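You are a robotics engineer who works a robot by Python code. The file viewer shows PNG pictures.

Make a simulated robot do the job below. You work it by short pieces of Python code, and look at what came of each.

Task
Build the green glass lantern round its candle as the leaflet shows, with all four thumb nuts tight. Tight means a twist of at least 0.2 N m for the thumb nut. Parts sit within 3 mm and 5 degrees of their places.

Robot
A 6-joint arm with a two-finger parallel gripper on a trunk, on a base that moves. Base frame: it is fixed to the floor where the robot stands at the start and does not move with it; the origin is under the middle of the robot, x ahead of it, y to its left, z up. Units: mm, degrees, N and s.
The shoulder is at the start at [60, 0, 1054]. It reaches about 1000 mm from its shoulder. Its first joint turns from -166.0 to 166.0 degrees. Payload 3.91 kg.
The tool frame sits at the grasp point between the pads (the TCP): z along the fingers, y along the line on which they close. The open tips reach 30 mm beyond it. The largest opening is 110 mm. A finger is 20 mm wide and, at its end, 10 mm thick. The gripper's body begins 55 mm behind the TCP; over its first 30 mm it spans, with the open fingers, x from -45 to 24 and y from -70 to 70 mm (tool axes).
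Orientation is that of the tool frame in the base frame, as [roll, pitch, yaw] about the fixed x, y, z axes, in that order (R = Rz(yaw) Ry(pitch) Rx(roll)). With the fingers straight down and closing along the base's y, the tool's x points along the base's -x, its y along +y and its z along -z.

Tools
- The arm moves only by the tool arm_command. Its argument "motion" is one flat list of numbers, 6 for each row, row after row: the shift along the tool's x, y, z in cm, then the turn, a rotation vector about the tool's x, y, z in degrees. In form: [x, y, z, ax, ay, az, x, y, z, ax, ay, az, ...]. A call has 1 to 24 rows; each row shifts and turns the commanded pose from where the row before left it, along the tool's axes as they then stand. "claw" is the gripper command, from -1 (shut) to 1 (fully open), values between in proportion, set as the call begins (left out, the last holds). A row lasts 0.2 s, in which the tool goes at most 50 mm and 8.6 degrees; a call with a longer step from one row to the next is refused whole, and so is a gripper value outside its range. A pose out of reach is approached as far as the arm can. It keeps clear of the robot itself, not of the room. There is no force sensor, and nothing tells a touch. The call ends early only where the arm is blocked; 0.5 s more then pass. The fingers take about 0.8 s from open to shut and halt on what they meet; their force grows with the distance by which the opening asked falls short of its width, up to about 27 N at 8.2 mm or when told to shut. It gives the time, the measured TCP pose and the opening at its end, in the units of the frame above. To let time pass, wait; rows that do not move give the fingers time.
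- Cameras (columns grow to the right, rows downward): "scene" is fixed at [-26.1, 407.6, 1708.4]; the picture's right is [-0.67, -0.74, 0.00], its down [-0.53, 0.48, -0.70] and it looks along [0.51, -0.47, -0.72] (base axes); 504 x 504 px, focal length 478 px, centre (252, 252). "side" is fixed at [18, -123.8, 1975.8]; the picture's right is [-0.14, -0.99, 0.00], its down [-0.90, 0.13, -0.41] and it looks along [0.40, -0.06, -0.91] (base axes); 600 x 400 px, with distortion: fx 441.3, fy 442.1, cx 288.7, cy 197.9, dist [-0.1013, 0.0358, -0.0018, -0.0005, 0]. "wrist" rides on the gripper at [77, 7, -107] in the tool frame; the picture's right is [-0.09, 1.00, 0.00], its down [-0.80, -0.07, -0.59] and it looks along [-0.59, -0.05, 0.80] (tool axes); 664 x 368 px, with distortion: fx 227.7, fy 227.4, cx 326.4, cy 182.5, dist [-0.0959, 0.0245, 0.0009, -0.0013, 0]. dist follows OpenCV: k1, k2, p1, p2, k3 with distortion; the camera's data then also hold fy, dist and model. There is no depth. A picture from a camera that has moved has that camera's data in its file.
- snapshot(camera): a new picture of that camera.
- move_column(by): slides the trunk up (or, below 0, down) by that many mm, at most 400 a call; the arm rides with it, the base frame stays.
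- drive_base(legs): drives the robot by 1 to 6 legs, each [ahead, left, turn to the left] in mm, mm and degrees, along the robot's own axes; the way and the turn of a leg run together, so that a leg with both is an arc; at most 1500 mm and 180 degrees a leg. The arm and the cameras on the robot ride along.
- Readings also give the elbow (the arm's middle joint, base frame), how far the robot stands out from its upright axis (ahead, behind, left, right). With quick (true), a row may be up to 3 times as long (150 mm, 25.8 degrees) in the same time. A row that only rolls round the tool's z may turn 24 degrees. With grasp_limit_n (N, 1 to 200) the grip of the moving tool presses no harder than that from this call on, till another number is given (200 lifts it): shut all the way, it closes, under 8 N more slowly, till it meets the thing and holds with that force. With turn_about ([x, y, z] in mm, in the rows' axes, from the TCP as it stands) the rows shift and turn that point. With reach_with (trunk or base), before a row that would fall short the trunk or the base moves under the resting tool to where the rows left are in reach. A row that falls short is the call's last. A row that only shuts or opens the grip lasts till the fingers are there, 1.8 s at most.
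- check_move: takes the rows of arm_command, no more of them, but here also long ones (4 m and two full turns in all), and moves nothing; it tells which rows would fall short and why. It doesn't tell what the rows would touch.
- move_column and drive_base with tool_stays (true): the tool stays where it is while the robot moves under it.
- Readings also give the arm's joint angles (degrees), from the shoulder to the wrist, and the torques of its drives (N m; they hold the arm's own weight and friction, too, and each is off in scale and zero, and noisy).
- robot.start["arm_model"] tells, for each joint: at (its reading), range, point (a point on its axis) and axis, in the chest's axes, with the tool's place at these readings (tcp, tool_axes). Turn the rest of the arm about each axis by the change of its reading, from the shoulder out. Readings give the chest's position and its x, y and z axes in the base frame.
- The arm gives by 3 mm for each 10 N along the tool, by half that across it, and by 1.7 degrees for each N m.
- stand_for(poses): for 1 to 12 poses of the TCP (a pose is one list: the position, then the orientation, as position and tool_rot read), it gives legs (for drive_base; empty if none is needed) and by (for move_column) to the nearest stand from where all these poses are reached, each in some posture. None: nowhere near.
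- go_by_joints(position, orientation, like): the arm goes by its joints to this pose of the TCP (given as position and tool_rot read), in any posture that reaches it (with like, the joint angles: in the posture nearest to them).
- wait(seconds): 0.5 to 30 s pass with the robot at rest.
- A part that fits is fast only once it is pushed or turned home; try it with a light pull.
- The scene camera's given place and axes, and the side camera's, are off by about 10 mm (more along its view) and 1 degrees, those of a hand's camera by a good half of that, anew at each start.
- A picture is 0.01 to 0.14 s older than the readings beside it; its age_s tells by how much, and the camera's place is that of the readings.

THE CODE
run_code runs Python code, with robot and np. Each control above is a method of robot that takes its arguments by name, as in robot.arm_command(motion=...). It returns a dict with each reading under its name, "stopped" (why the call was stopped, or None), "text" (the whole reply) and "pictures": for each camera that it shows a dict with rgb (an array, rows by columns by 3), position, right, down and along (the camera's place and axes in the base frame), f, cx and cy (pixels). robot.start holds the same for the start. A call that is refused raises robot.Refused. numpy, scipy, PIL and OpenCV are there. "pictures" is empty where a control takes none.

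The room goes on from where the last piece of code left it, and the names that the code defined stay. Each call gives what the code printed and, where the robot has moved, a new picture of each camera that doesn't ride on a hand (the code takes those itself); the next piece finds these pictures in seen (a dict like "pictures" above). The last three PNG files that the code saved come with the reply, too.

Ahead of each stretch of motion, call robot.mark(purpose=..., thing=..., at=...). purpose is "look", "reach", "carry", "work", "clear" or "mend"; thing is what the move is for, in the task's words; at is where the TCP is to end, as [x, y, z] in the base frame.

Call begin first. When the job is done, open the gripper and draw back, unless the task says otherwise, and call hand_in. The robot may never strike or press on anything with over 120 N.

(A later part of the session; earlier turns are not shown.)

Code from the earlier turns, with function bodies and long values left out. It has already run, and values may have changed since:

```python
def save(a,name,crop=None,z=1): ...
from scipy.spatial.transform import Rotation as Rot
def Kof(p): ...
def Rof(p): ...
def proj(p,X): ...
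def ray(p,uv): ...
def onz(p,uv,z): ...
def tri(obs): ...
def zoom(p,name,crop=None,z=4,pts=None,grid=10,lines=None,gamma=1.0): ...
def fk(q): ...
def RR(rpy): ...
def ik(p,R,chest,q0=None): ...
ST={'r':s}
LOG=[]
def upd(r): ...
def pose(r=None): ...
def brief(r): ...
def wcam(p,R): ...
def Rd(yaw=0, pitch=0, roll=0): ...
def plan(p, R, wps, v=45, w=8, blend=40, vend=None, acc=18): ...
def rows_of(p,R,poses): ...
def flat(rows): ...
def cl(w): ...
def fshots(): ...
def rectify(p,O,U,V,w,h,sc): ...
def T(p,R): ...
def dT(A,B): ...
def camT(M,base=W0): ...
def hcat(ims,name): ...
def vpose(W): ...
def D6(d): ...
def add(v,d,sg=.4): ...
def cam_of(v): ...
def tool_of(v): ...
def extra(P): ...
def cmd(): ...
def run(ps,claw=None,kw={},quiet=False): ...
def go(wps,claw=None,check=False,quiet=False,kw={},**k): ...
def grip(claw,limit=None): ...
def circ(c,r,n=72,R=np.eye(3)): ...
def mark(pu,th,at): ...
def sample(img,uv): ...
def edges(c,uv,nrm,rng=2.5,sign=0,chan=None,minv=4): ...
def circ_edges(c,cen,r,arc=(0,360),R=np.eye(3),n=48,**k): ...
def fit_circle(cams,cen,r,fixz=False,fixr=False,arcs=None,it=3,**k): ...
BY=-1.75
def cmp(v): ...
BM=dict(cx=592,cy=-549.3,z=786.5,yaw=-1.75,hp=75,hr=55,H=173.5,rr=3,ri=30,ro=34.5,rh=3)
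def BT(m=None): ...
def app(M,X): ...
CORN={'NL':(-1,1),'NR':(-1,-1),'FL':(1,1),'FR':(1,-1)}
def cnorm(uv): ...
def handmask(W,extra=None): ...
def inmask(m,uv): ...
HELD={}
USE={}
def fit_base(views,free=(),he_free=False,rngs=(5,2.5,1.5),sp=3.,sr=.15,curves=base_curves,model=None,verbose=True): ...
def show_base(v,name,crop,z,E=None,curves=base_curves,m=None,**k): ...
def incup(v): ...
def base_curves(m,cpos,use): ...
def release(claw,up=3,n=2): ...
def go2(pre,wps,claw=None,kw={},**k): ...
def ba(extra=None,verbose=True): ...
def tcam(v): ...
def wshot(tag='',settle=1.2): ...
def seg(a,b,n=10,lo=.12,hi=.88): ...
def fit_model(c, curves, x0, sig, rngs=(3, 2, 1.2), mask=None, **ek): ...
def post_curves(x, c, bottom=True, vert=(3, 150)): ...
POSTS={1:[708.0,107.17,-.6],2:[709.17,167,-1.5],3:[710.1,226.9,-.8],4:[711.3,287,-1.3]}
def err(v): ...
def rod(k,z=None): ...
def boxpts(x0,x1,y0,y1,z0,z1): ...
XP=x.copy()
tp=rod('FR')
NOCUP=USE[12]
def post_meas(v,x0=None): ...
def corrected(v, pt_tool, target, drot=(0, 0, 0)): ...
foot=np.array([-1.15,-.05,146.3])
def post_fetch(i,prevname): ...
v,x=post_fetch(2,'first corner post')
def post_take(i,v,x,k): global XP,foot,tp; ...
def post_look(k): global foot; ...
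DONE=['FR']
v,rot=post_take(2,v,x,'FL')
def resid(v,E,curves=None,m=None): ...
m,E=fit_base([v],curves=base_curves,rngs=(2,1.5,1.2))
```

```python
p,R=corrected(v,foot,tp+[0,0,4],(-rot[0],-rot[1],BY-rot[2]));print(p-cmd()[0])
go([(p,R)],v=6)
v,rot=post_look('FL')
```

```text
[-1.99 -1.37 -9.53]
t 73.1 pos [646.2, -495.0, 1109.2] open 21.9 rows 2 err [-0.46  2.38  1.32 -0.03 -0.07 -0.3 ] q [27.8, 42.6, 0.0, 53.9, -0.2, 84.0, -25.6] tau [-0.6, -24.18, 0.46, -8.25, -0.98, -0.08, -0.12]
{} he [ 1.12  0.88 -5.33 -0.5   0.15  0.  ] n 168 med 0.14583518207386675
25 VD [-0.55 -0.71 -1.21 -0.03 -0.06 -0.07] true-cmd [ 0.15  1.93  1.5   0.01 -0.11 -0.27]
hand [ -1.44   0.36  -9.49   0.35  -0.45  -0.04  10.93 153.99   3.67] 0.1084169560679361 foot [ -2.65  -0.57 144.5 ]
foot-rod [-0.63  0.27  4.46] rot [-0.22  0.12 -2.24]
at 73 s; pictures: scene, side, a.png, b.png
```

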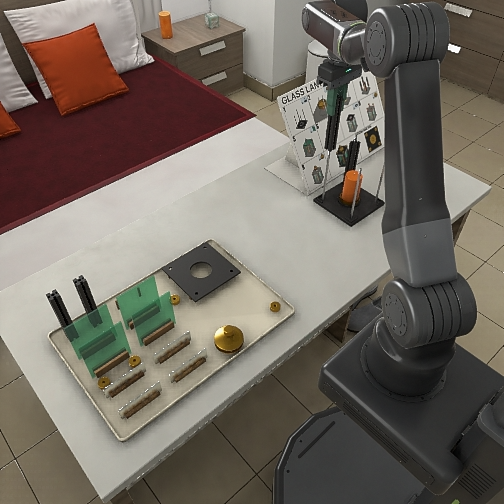

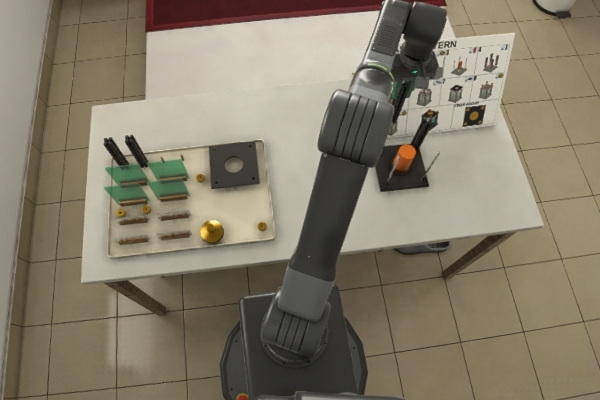

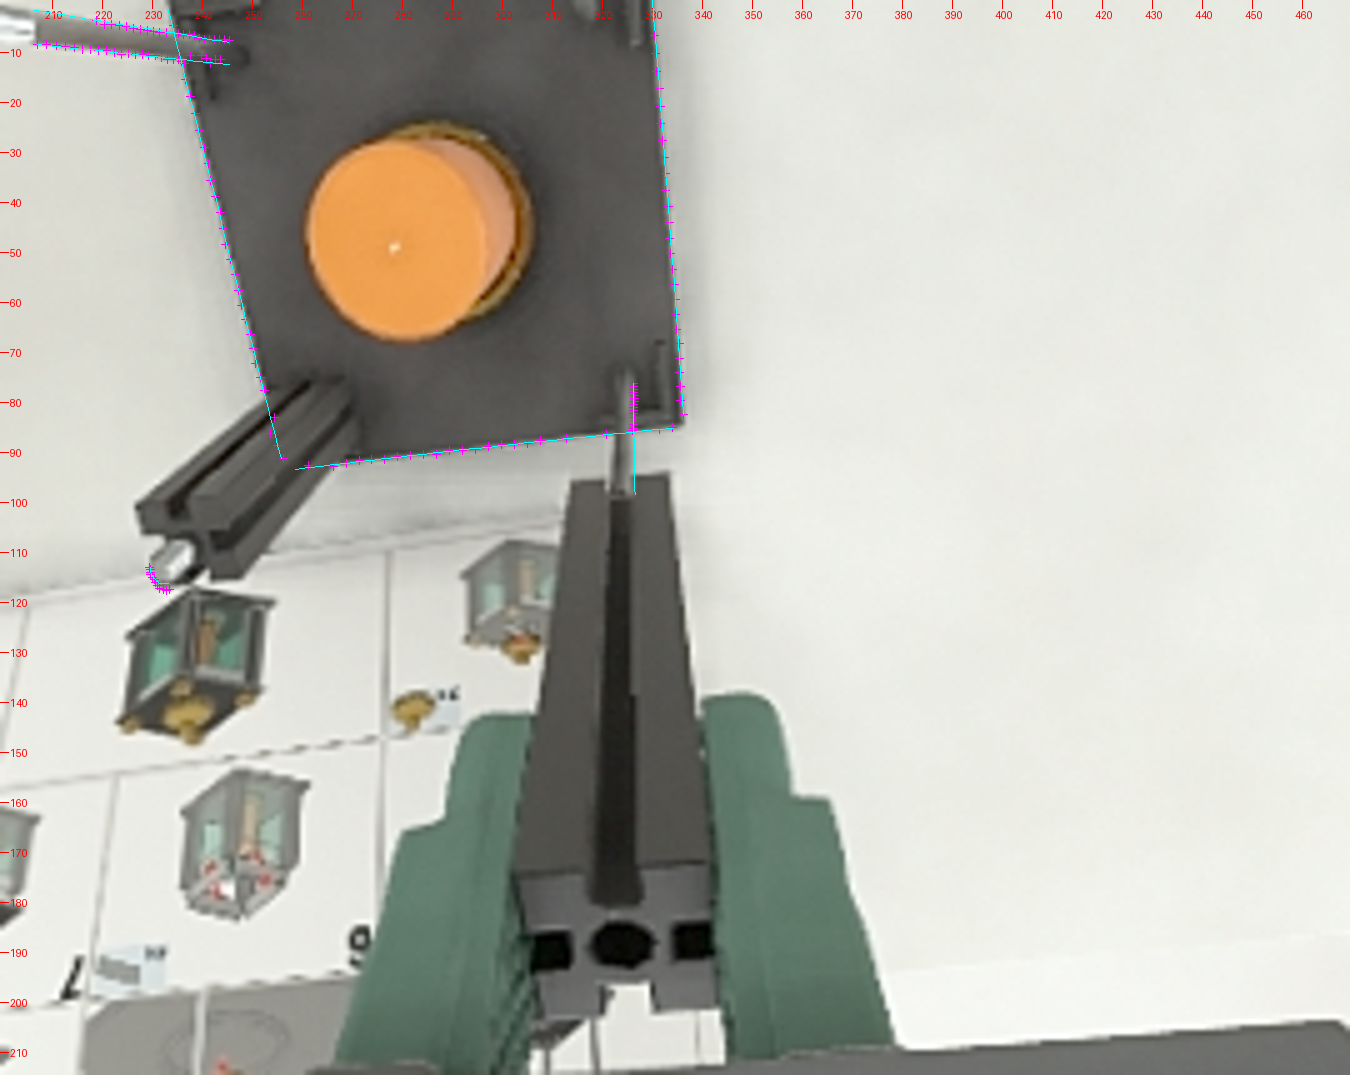

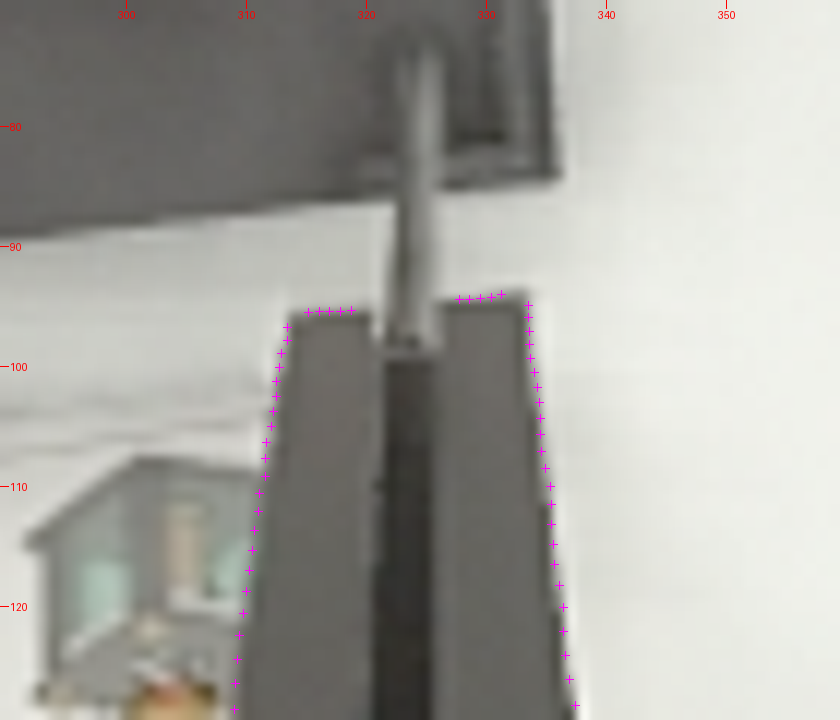

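```python
def post_insert(v,rot,k,gain=.8):
    f0=app(tool_of(v),foot)[0];e0=ST['r']['position'][2]-cmd()[0][2];t0=ST['r']['joint torques'][1]
    tg=f0+(tp-f0)*gain;tg[2]=tp[2]+2.5
    p,R=corrected(v,foot,tg,(0,0,(BY-rot[2])*.6))
    r=go([(p,R,1.5),(p+[0,0,-8.5],None)],v=5)
    e1=r['position'][2]-cmd()[0][2]
    if e1-e0>2.5 or r['joint torques'][1]-t0>4: print('RESISTANCE',e1-e0,r['joint torques'][1]-t0);return False
    p,R=cmd()
    r=go([(p+[0,0,(BM['z']-1.2)-(tp[2]-6)],None)],v=25,vend=(6,12))
    v=wshot('postdown');HELD[v]=[boxpts(-13,13,-12,12,-10,147)];USE[v]=USE[v-1]
    m,E=fit_base([v],curves=base_curves);print('foot-rodfoot',app(tool_of(v),foot)[0]-rod(k,0),resid(v,E))
    show_base(v,'a.png',(190,0,480,215),5,E,gamma=.6,curves=base_curves)
    return True
post_insert(v,rot,'FL')
```

```text
t 74.1 pos [645.9, -495.7, 1097.9] open 21.9 rows 3 err [-1.27  1.9   0.48  0.07 -0.08 -0.09] q [27.8, 43.1, 0.0, 54.9, -0.2, 82.5, -26.1] tau [-0.58, -24.45, 0.57, -7.62, -1.0, 0.05, -0.11]
t 76.4 pos [646.3, -496.0, 931.3] open 21.9 rows 10 err [-0.87  1.6   1.8   0.27 -0.08  0.01] q [28.0, 53.2, 0.0, 64.8, 0.1, 62.6, -26.3] tau [0.37, -22.26, 0.54, -5.37, -0.79, 0.2, -0.14]
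{} he [ 1.12  0.88 -5.33 -0.5   0.15  0.  ] n 89 med 0.14803119451919192
26 VD [-0.77 -0.27 -0.35  0.06 -0.09 -0.04] true-cmd [ 0.01  1.5   2.52  0.17 -0.16  0.02]
foot-rodfoot [-0.14  0.04 -0.18] {'eF': (20, -0.05), 'eL': (23, 0.03), 'eR': (23, -0.15), 'tFR': (11, 0.27)}
at 76 s; pictures: scene, side, a.png
```

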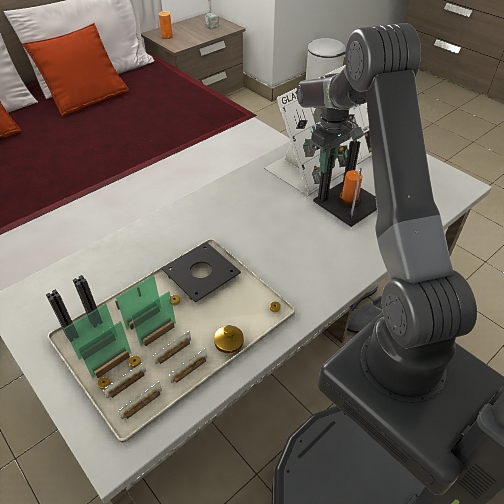

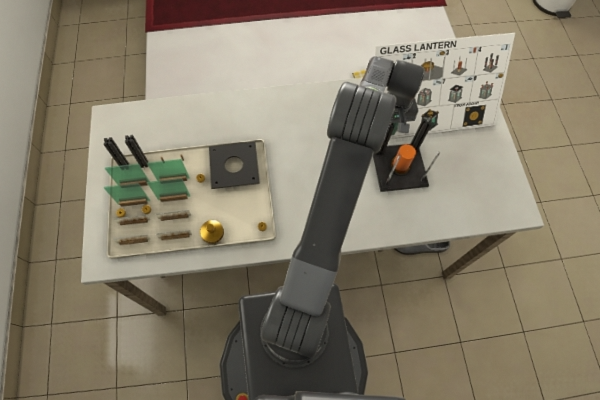

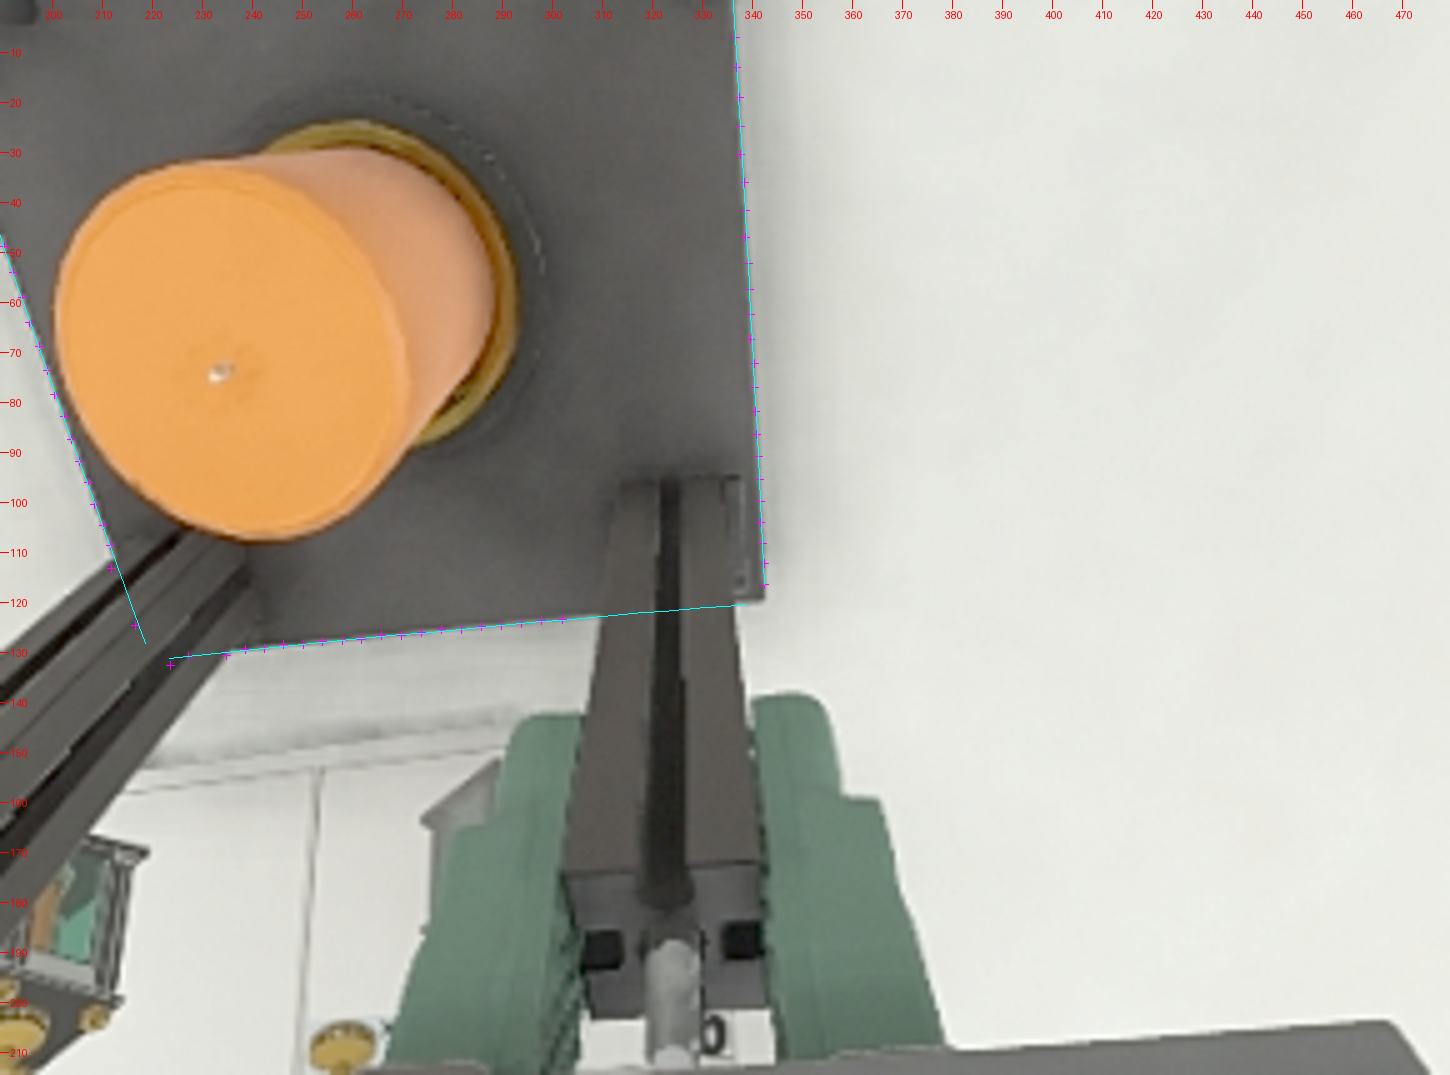

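```python
def post_take(i,v,x,k):
    global XP,foot,tp
    nm=['','first','second','third','fourth'][i]+' corner post'
    e=err(v);tg=np.array([x[0],x[1],925.3])-e[:3]*[1,1,0];Rg=Rd(x[5]-e[5])
    go([(tg+[0,0,40],Rg,10),(tg,None)],v=22,quiet=True)
    r=grip(-1,27)
    v=wshot('postgrip');tc=tcam(v);tc['Rref']=np.diag([-1.,1,-1]);tz=tool_of(v)[2,3]
    XP,res,pts=fit_model(tc,lambda x,c:post_curves(x,c,vert=(50,150)),np.r_[0,0,tz-934.3,0,0,0,10.93,154,3.55],[3,1,.5,.5,1,1,.02,.1,.1]);print('in hand',XP,res)
    if not 20<r['opening']<23.5: print('BAD GRIP');return
    Mx=T(XP[:3],Rot.from_rotvec(np.radians(XP[3:6]*[.7,1,0])).as_matrix()@tc['Rref']);foot=app(Mx,[0,0,-154])[0]
    Rh=Rot.from_euler('z',BY+.1,degrees=True).as_matrix()@Mx[:3,:3].T
    tp=rod(k);hov=tp+[0,-.8,8]-Rh@foot
    mark('carry',nm,[tp[0],tp[1],933])
    p,R=cmd()
    go([(p+[0,0,100],None,45),([(p[0]+tp[0])/2-10,-300,1135],Rh,150),(hov+[0,0,22],None,16),(hov,None)])
    return post_look(k)
DONE=['FR','FL']
v,x=post_fetch(3,'second corner post')
if np.linalg.norm(x[:2]-POSTS[3][:2])<4: v,rot=post_take(3,v,x,'NR')
```

```text
t 81.5 pos [712.8, 230.3, 987.9] open 37.8 rows 23 err [ 2.7  4.1  2.9 -0.1  0.2 -0.4] q [-39.3, 58.8, 0.0, 43.5, 0.1, 77.8, 40.1] tau [-0.7, -27.54, 0.35, -7.37, -0.81, -0.13, -0.13]
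third corner post [711.58 227.5  934.38  -0.04  -0.05  -0.95  10.93 153.35   3.55] 0.10222114707485784 tool [712.63 230.47 987.86]
t 84.2 pos [710.2, 226.3, 927.7] open 22.1 rows 1 err [ 1.15  3.07  2.4   0.2   0.2  -0.35] q [-39.0, 61.8, 0.0, 47.6, 0.3, 70.4, 39.7] tau [0.57, -27.62, 0.37, -5.96, -1.07, 0.29, -0.14]
in hand [ -0.36  -0.25  -7.1   -0.32  -0.36   0.26  10.94 153.99   3.63] 0.11438986348716625
t 90.1 pos [532.8, -602.1, 1115.2] open 22.1 rows 24 err [-2.14  1.06 -0.11  0.33  0.13 -0.15] q [42.3, 40.4, 0.0, 56.5, -0.3, 83.5, -40.6] tau [-0.69, -23.1, 0.59, -8.3, -0.97, -0.07, -0.08]
{} he [ 1.12  0.88 -5.33 -0.5   0.15  0.  ] n 209 med 0.10744369087901487
29 VD [-0.93  0.16 -0.31  0.1  -0.13 -0.04] true-cmd [-0.3   1.07  0.18  0.19  0.05 -0.11]
hand [ -0.43   0.09  -7.12   0.01  -0.     1.26  10.94 153.99   3.67] 0.16556689851499792 foot [ -0.43   0.06 146.87]
foot-rod [-1.34  0.5   8.21] rot [-0.05  0.42 -3.03]
at 90 s; pictures: scene, side, a.png, b.png
```

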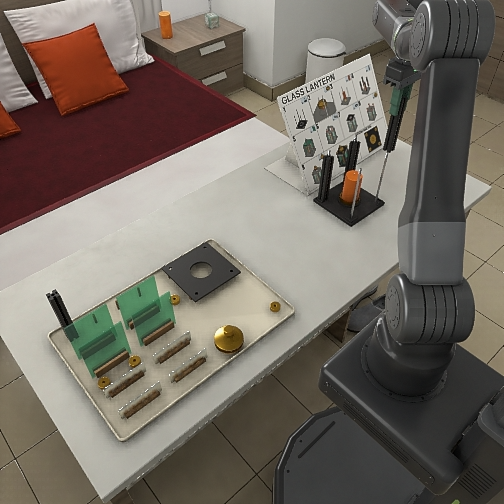

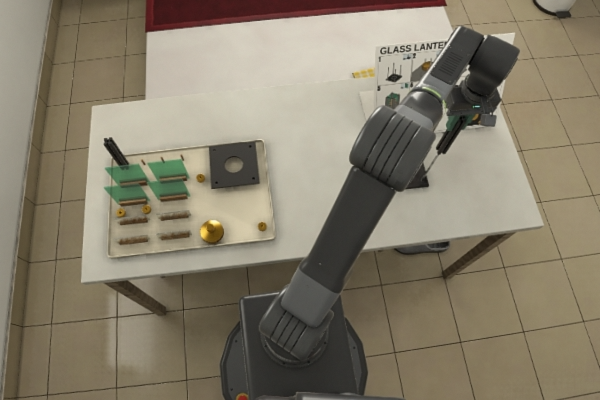

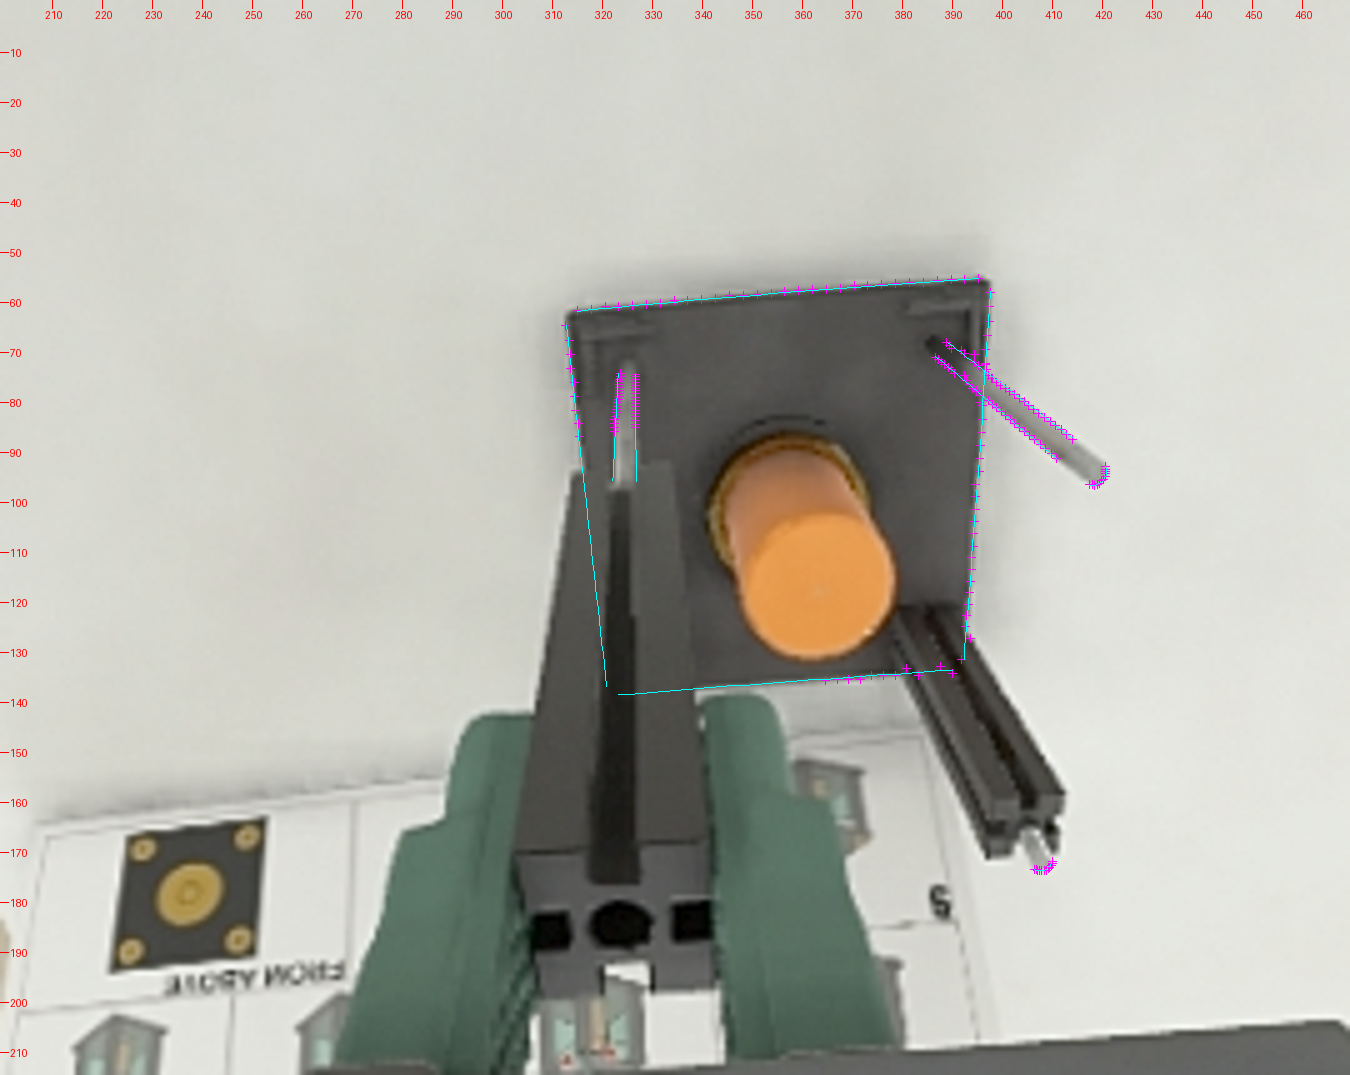

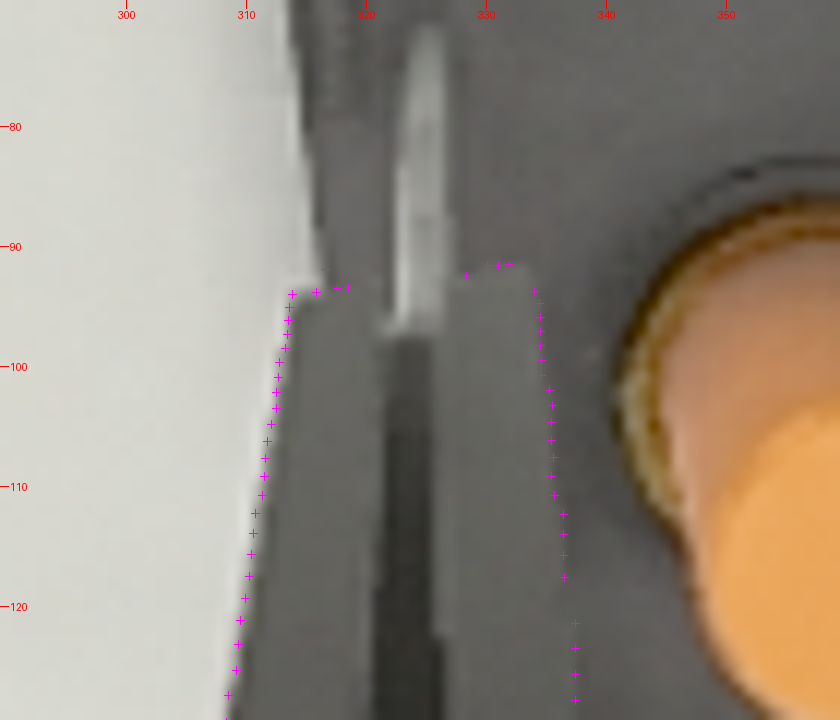

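```python
def groove_end(v,zf):
    tc=tcam(v);uv=np.c_[np.linspace(322.5,324.5,5),np.full(5,98.)];e,ok=edges(tc,uv,np.tile([0,1.],(5,1)),rng=3,sign=-1)
    e=e[ok].mean(0)
    uv=np.c_[np.full(8,323.5),np.linspace(101,108,8)]
    a,ok1=edges(tc,uv-[2.1,0],np.tile([1.,0],(8,1)),rng=1.5,sign=-1);b,ok2=edges(tc,uv+[2.1,0],np.tile([1.,0],(8,1)),rng=1.5,sign=1)
    u=(a[ok1,0].mean()+b[ok2,0].mean())/2
    return e,u,onz(tc,[u,e[1]],zf)[0]
for vv,zf in ((18,145.6),(19,145.6),(24,144.5),(25,144.5),(29,146.9)):print(vv,*groove_end(vv,zf))
```

```text
18 [323.5   97.54] 323.5125 [  5.    -0.62 145.6 ]
19 [323.5  97.5] 323.53125 [  5.04  -0.59 145.6 ]
24 [324.5  97.7] 323.56875 [  5.13  -0.53 144.5 ]
25 [323.5   98.32] 323.61250000000007 [  4.44  -0.55 144.5 ]
29 [323.5   97.42] 323.48125 [  4.76  -0.68 146.9 ]
at 90 s; pictures: none, as the robot has not moved
```

```python
foot=np.array([-1.2,-.3,146.9]);print(app(tool_of(v),foot)[0]-tp)
ok=post_insert(v,np.array([0,0,BY]),'NR')
```

```text
[-0.59  0.11  8.18]
t 91.0 pos [533.8, -601.2, 1103.5] open 22.1 rows 3 err [-1.62  2.05  2.37  0.03  0.04 -0.15] q [42.2, 40.8, 0.0, 58.0, -0.4, 81.3, -40.4] tau [-0.78, -22.47, 0.34, -8.23, -0.88, 0.17, -0.12]
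t 93.4 pos [533.9, -601.3, 935.7] open 22.1 rows 10 err [-1.52  1.95  2.49  0.12 -0.06 -0.15] q [42.3, 51.1, 0.0, 68.7, -0.4, 60.3, -40.4] tau [-2.14, -23.44, 0.46, -3.69, -0.3, 0.8, -0.03]
{} he [ 1.12  0.88 -5.33 -0.5   0.15  0.  ] n 142 med 0.3130018333008824
30 VD [-1.74  1.05 -1.35  0.43  0.02 -0.05] true-cmd [ 0.67  2.69  3.21 -0.32 -0.03 -0.1 ]
foot-rodfoot [1.07 0.34 1.84] {'eN': (30, -0.31), 'eL': (28, -0.48), 'eR': (4, -0.17), 'rNL+': (30, 0.37), 'rNL-': (27, 0.12), 'tNL': (11, -0.22)}
at 93 s; pictures: scene, side, a.png
```

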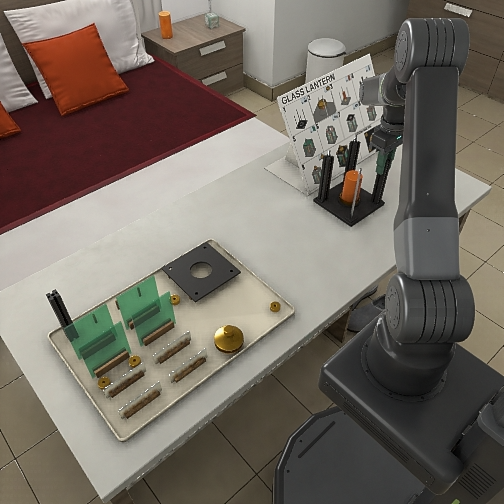

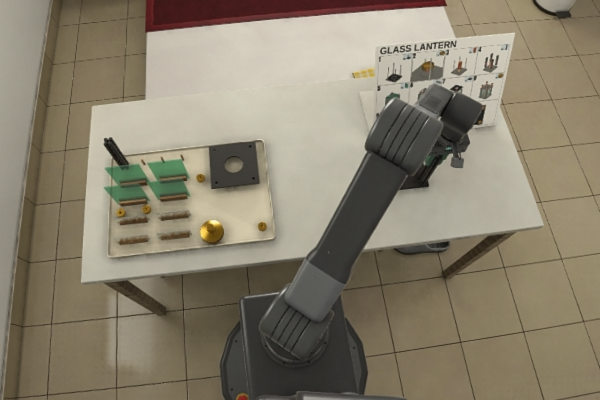

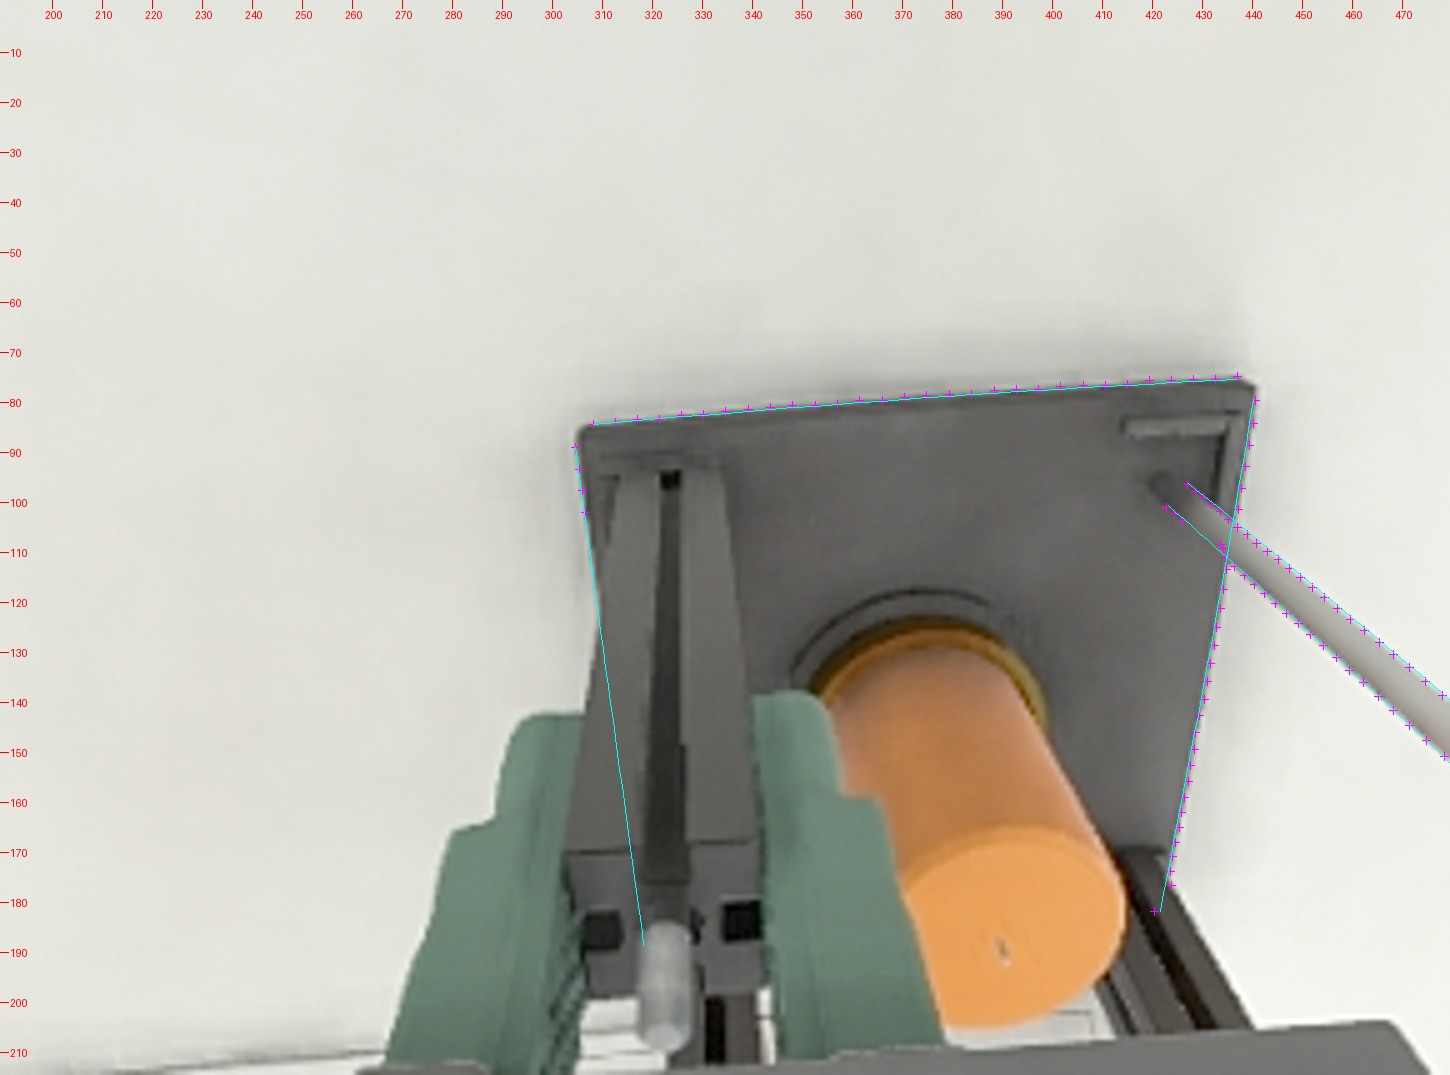

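```python
BM['th']=10.
def base_curves(m,cpos,use):
    B=BT(m);out={};t=np.linspace(0,1,30)[:,None];h=m['hp'];cl_=app(np.linalg.inv(B),cpos)[0]
    for nm,a,b,o in (('eN',(-h,-h),(-h,h),-cl_[0]),('eF',(h,-h),(h,h),cl_[0]),('eL',(-h,h),(h,h),cl_[1]),('eR',(-h,-h),(h,-h),-cl_[1])):
        z=-m['th'] if o>h else 0
        a=np.r_[a,z];b=np.r_[b,z];out[nm]=app(B,a+(b-a)*(.03+.94*t))
    for k,(sx,sy) in CORN.items():
        o=app(B,[sx*m['hr'],sy*m['hr'],0])[0];d=(o-cpos)[:2];D=np.linalg.norm(d);d/=D;n=np.array([-d[1],d[0],0]);q=m['rr']/D
        top=min(m['H']-22,cpos[2]-m['z']-60);lo=m.get('rlo',15)
        for sg in (1,-1): out['r'+k+('+' if sg>0 else '-')]=o+sg*n*m['rr']*np.sqrt(1-q*q)-np.r_[d,0]*m['rr']*q+np.array([0,0,1])*(lo+(top-lo)*t)
        a=np.arctan2(d[1],d[0])+np.linspace(-1.2,1.2,12)
        out['t'+k]=o+np.c_[np.cos(a),np.sin(a),0*a]*m.get('rt',2.8)+[0,0,m['H']]
    a=np.linspace(0,2*np.pi,60)
    out['ri']=app(B,np.c_[np.cos(a)*m['ri'],np.sin(a)*m['ri'],0*a+m['rh']])
    return {k:x for k,x in out.items() if use is None or k in use}
m,E=fit_base([29,30],free=['th'],curves=base_curves);BM.update(m)
print(resid(29,E),resid(30,E),'foot',app(tool_of(29),foot)[0]-tp,app(tool_of(30),foot)[0]-rod('NR',0))
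DONE=['FR','FL','NR']
v,x=post_fetch(4,'third corner post')
if np.linalg.norm(x[:2]-POSTS[4][:2])<4:
    v,rot=post_take(4,v,x,'NL');print(groove_end(v,foot[2]))
```

```text
{'th': 7.25} he [ 1.12  0.88 -5.33 -0.5   0.15  0.  ] n 347 med 0.10292543196491666
29 VD [-1.18 -0.01 -0.6   0.07  0.04  0.04] true-cmd [-0.06  0.88  0.47  0.22  0.22 -0.2 ]
30 VD [-0.49 -0.56 -2.13  0.18  0.15  0.02] true-cmd [-0.63  1.12  3.99 -0.06  0.1  -0.17]
{'eN': (30, 0.1), 'eF': (11, -0.08), 'eL': (28, 0.05), 'eR': (9, 0.0), 'rNL+': (29, -0.0), 'rNL-': (29, -0.1), 'tNL': (12, -0.01), 'rNR+': (18, 0.1), 'rNR-': (19, -0.2), 'tFL': (12, 0.06)} {'eN': (30, -0.0), 'eF': (3, 0.27), 'eL': (28, -0.19), 'eR': (3, 0.82), 'rNL+': (30, 0.1), 'rNL-': (27, 0.0), 'tNL': (11, -0.23)} foot [-0.78  0.    8.47] [-0.56 -0.57  2.62]
t 95.4 pos [533.8, -600.3, 1007.5] open 37.7 rows 6 err [-1.62  2.95  2.5   0.23  0.03 -0.15] q [42.2, 45.7, 0.0, 65.5, -0.3, 68.9, -40.4] tau [-0.56, -22.53, 0.45, -7.12, -0.82, -0.01, -0.14]
t 101.1 pos [713.3, 286.7, 984.6] open 37.7 rows 23 err [ 2.   0.4 -0.4 -0.1  0.2 -0.2] q [-42.8, 64.4, 0.0, 32.5, 0.0, 83.2, 44.0] tau [-0.56, -29.04, 0.49, -7.61, -0.82, -0.05, -0.13]
fourth corner post [712.27 286.42 934.25  -0.01  -0.07  -1.3   10.92 153.32   3.53] 0.08842826896522141 tool [714.07 287.16 984.67]
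t 103.0 pos [711.1, 286.9, 926.7] open 21.8 rows 1 err [ 1.6   1.34  1.4  -0.1   0.2  -0.21] q [-42.9, 67.2, 0.0, 36.6, 0.1, 76.4, 44.1] tau [-0.32, -29.37, 0.68, -6.69, -0.81, 0.05, -0.11]
in hand [ -1.39  -0.09  -8.16  -0.11  -0.31  -0.38  10.94 153.99   3.61] 0.10866743578133642
t 108.7 pos [534.1, -490.0, 1117.1] open 21.8 rows 23 err [-3.17  3.33  2.85 -0.02  0.09 -0.15] q [33.1, 30.3, 0.0, 72.5, -0.4, 77.6, -31.3] tau [-0.84, -19.17, 0.42, -7.99, -0.9, -0.04, -0.1]
{} he [ 1.12  0.88 -5.33 -0.5   0.15  0.  ] n 116 med 0.11570446927371061
33 VD [ 0.82 -0.61 -0.1  -0.07 -0.21  0.  ] true-cmd [-3.7   3.01  2.87  0.03 -0.04 -0.18]
hand [ -1.46  -0.13  -8.23   0.21  -0.19  -0.42  10.95 153.99   3.63] 0.17528356272858936 foot [ -1.98  -0.69 145.76]
foot-rod [-3.86  1.47 10.94] rot [-0.26  0.08 -1.4 ]
(array([323.5 ,  97.52]), np.float64(323.34999999999997), array([  4.99,  -0.8 , 145.76]))
at 109 s; pictures: scene, side, a.png, b.png
```

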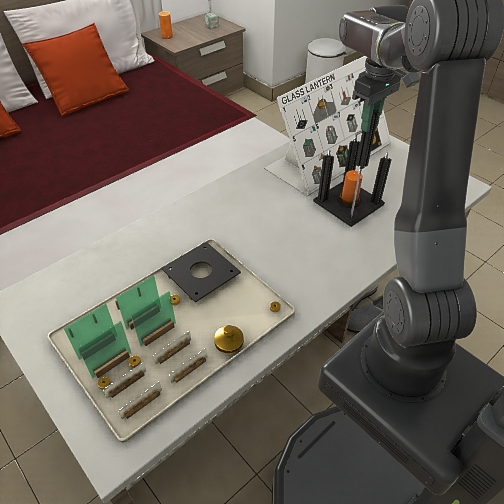

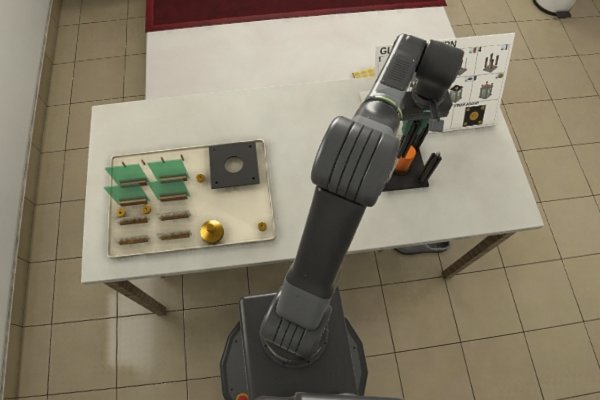

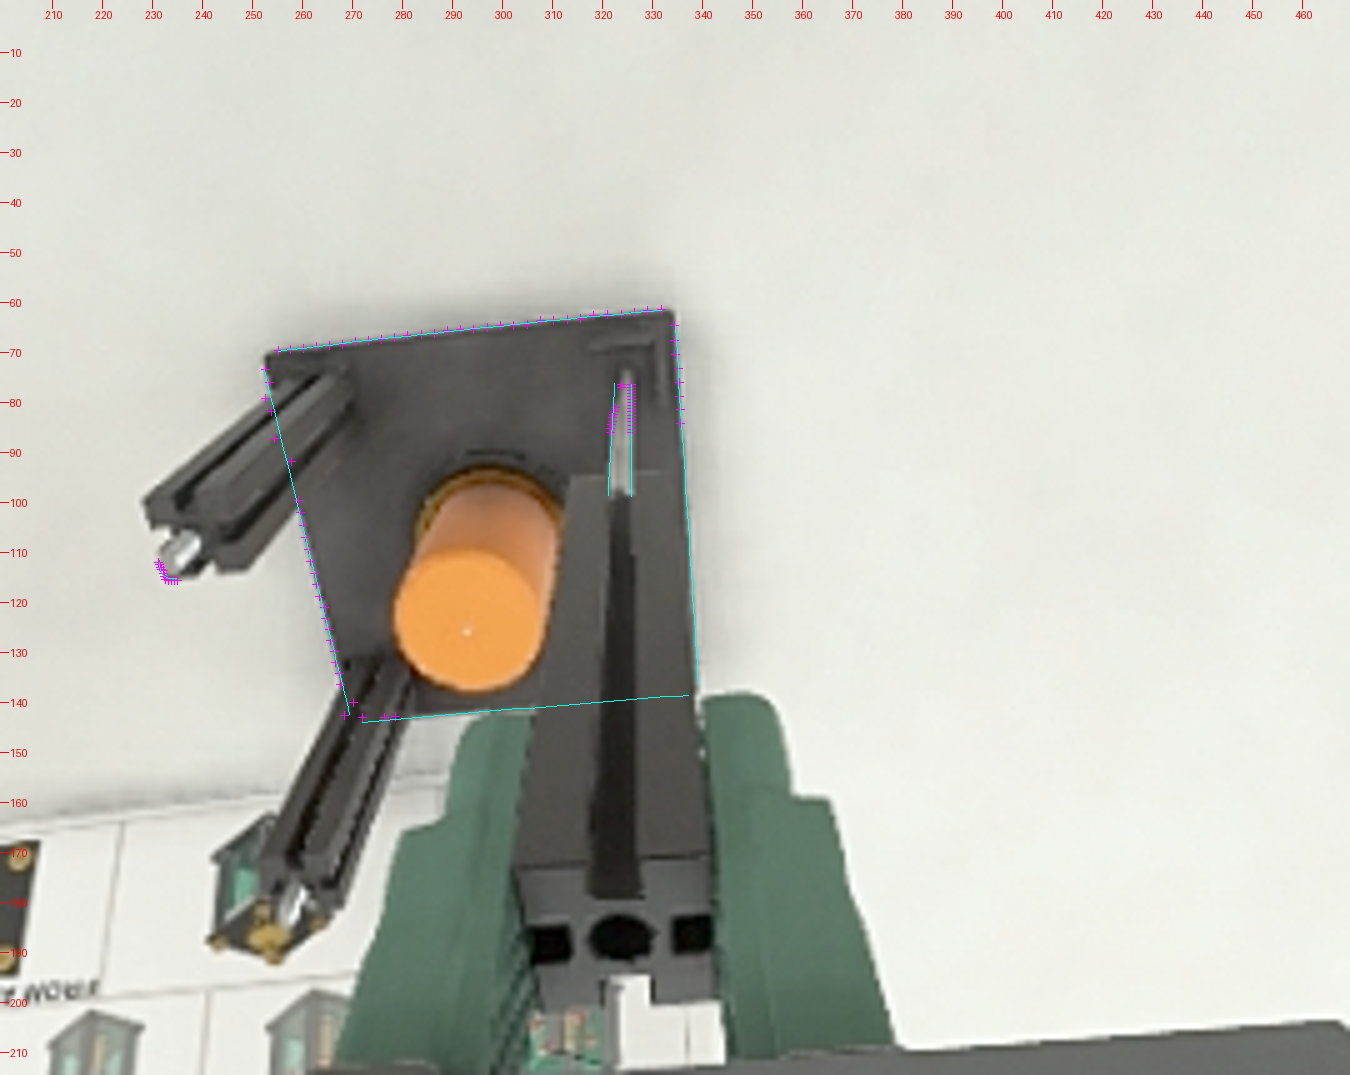

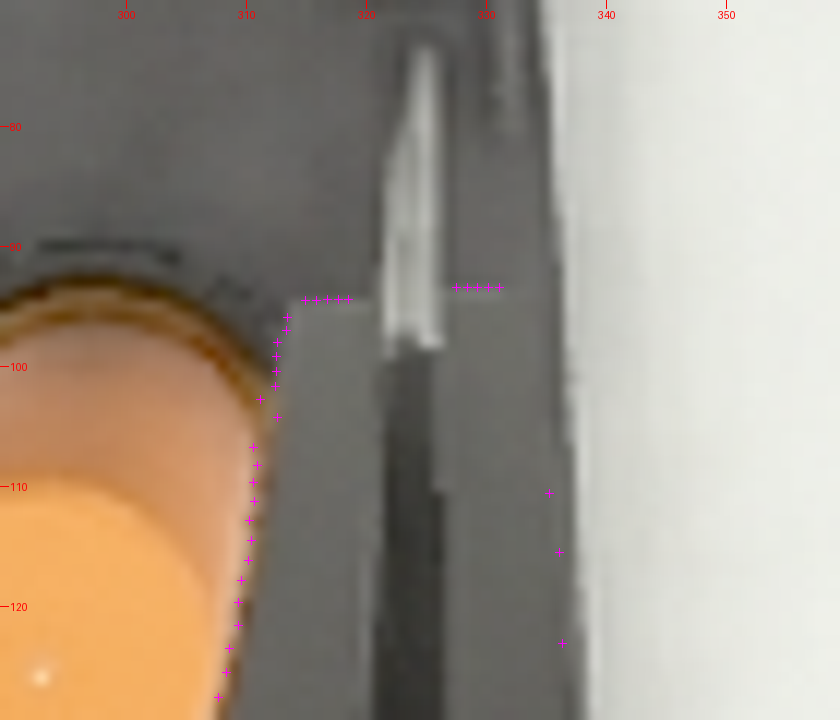

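```python
foot=np.array([-2.05,-.4,145.8])
p,R=corrected(v,foot,tp+[0,0,4],(0,0,0));print(p-cmd()[0])
go([(p,R)],v=6)
v,rot=post_look('NL');print(groove_end(v,foot[2]))
foot=np.array([-2.05,-.4,145.8]);print(app(tool_of(v),foot)[0]-tp)
for i in range(17,len(LOG)):cmp(i)
```

```text
[ 3.78 -1.76 -6.9 ]
t 109.6 pos [540.1, -490.7, 1108.9] open 21.8 rows 2 err [-0.95  4.39  1.55 -0.02  0.09 -0.15] q [33.0, 31.2, 0.0, 72.3, -0.4, 76.9, -31.2] tau [-0.65, -19.47, 0.44, -7.53, -0.98, -0.12, -0.1]
{} he [ 1.12  0.88 -5.33 -0.5   0.15  0.  ] n 121 med 0.1033819811049131
34 VD [ 1.46 -1.1  -0.16 -0.1  -0.19 -0.03] true-cmd [-2.77  2.85  2.48  0.02 -0.05 -0.11]
hand [ -1.39   0.04  -8.27   0.04  -0.21  -0.47  10.95 153.99   3.63] 0.2639937106727322 foot [ -1.95  -0.08 145.71]
foot-rod [0.86 0.13 3.7 ] rot [-0.1   0.05 -1.29]
(array([323.5 ,  98.74]), np.float64(323.43125000000003), array([  3.63,  -0.84, 145.71]))
[ 0.95 -0.19  3.61]
17 post1 read [-0.2  1.   0.6 -0.1  0.1 -0.3] cam [ 0.47  0.48 -1.72 -0.    0.2  -0.37] fk [-1.5   1.09  0.59  0.05 -0.03 -0.24] ba [ 0.02  0.62 -0.63]
18 post1grip read [ 0.02  0.35  0.8   0.3  -0.1  -0.3 ] cam [-0.61  0.4   1.03  0.11 -0.07 -0.3 ] fk [-1.97  0.49  1.37  0.1  -0.12 -0.25] ba [-0.2   0.25  0.61]
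19 post1hover read [-0.59  1.45  0.49  0.1   0.2   0.05] cam [-1.75  1.16  0.36  0.09  0.27  0.11] fk [-2.11  5.26  2.63  0.04  0.17  0.25] ba [-0.47  0.38  0.7 ]
20 post1in read [-2.79 -0.01  0.79 -0.01  0.05  0.05] cam [-1.43  0.24 -1.27  0.03  0.1   0.14] fk [-2.43  3.5   2.91 -0.18 -0.04  0.25] ba [-0.86 -0.34  1.08]
21 post1down read [-1.37 -0.89  1.7   0.    0.25 -0.15] cam [-1.39  1.53  1.78  0.    0.15 -0.17] fk [-2.57  3.8   3.61 -0.12  0.04 -0.09] ba [-0.6   0.06  0.57]
22 post2 read [ 2.63  0.7   1.6   0.1   0.2  -0.1 ] cam [ 2.27  1.11  1.16  0.07  0.06 -0.08] fk [ 0.58  1.56  3.07  0.19 -0.05  0.04] ba [2.45 0.9  1.38]
23 postgrip read [-0.21  1.75 -0.6   0.01  0.3  -0.38] cam [ 0.26  1.88 -0.73 -0.09  0.14 -0.42] fk [-1.52  2.66  0.88 -0.01  0.06 -0.23] ba [ 0.02  1.21 -0.44]
24 posthover read [ 0.25  2.21  0.69  0.09 -0.2  -0.05] cam [-0.1   3.11 -0.66 -0.02 -0.15 -0.1 ] fk [-0.81  5.12  1.83 -0.09 -0.21  0.04] ba [0.63 1.32 1.  ]
25 posthover read [-0.46  2.38  1.32 -0.03 -0.07 -0.3 ] cam [-0.31  2.95 -0.73 -0.02 -0.01 -0.38] fk [-1.66  5.57  1.93 -0.17 -0.12 -0.18] ba [0.15 1.93 1.5 ]
26 postdown read [-0.87  1.6   1.8   0.27 -0.08  0.01] cam [-0.64  1.98  2.57  0.19 -0.05 -0.06] fk [-1.12  3.73  4.52  0.13 -0.17 -0.04] ba [0.01 1.5  2.52]
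27 post3 read [ 2.7  4.1  2.9 -0.1  0.2 -0.4] cam [ 2.36  4.45  2.81 -0.13  0.19 -0.4 ] fk [ 0.06  4.25  3.49 -0.07  0.15 -0.22] ba [2.53 4.27 2.86]
28 postgrip read [ 1.15  3.07  2.4   0.2   0.2  -0.35] cam [ 1.3   3.44  1.89  0.19  0.25 -0.35] fk [-0.22  2.32  3.54  0.26  0.03 -0.25] ba [1.23 3.26 2.14]
29 posthover read [-2.14  1.06 -0.11  0.33  0.13 -0.15] cam [-1.57  1.74 -0.26  0.26  0.22 -0.17] fk [-1.69  5.08  1.83  0.18  0.14 -0.02] ba [-0.06  0.88  0.47]
30 postdown read [-1.52  1.95  2.49  0.12 -0.06 -0.15] cam [-0.71  1.44  1.25  0.1  -0.06 -0.16] fk [-2.28  4.74  3.65 -0.06 -0.05 -0.06] ba [-0.63  1.12  3.99]
31 post4 read [ 2.   0.4 -0.4 -0.1  0.2 -0.2] cam [ 3.55  1.32 -0.27 -0.07  0.17 -0.23] fk [ 0.08  1.44  1.54 -0.15  0.08 -0.1 ] ba [ 2.77  0.86 -0.33]
32 postgrip read [ 1.6   1.34  1.4  -0.1   0.2  -0.21] cam [ 0.66  2.39  1.14 -0.05  0.16 -0.24] fk [-1.51  1.13  1.43 -0.15  0.22 -0.14] ba [1.13 1.87 1.27]
33 posthover read [-3.17  3.33  2.85 -0.02  0.09 -0.15] cam [-2.55  3.86  2.66 -0.05  0.25 -0.2 ] fk [-3.35  6.13  3.83 -0.12  0.25 -0.07] ba [-3.7   3.01  2.87]
34 posthover read [-0.95  4.39  1.55 -0.02  0.09 -0.15] cam [-1.61  3.42  3.06 -0.13  0.2  -0.15] fk [-2.67  6.06  3.82 -0.12  0.25 -0.06] ba [-2.77  2.85  2.48]
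at 110 s; pictures: scene, side, a.png, b.png
```

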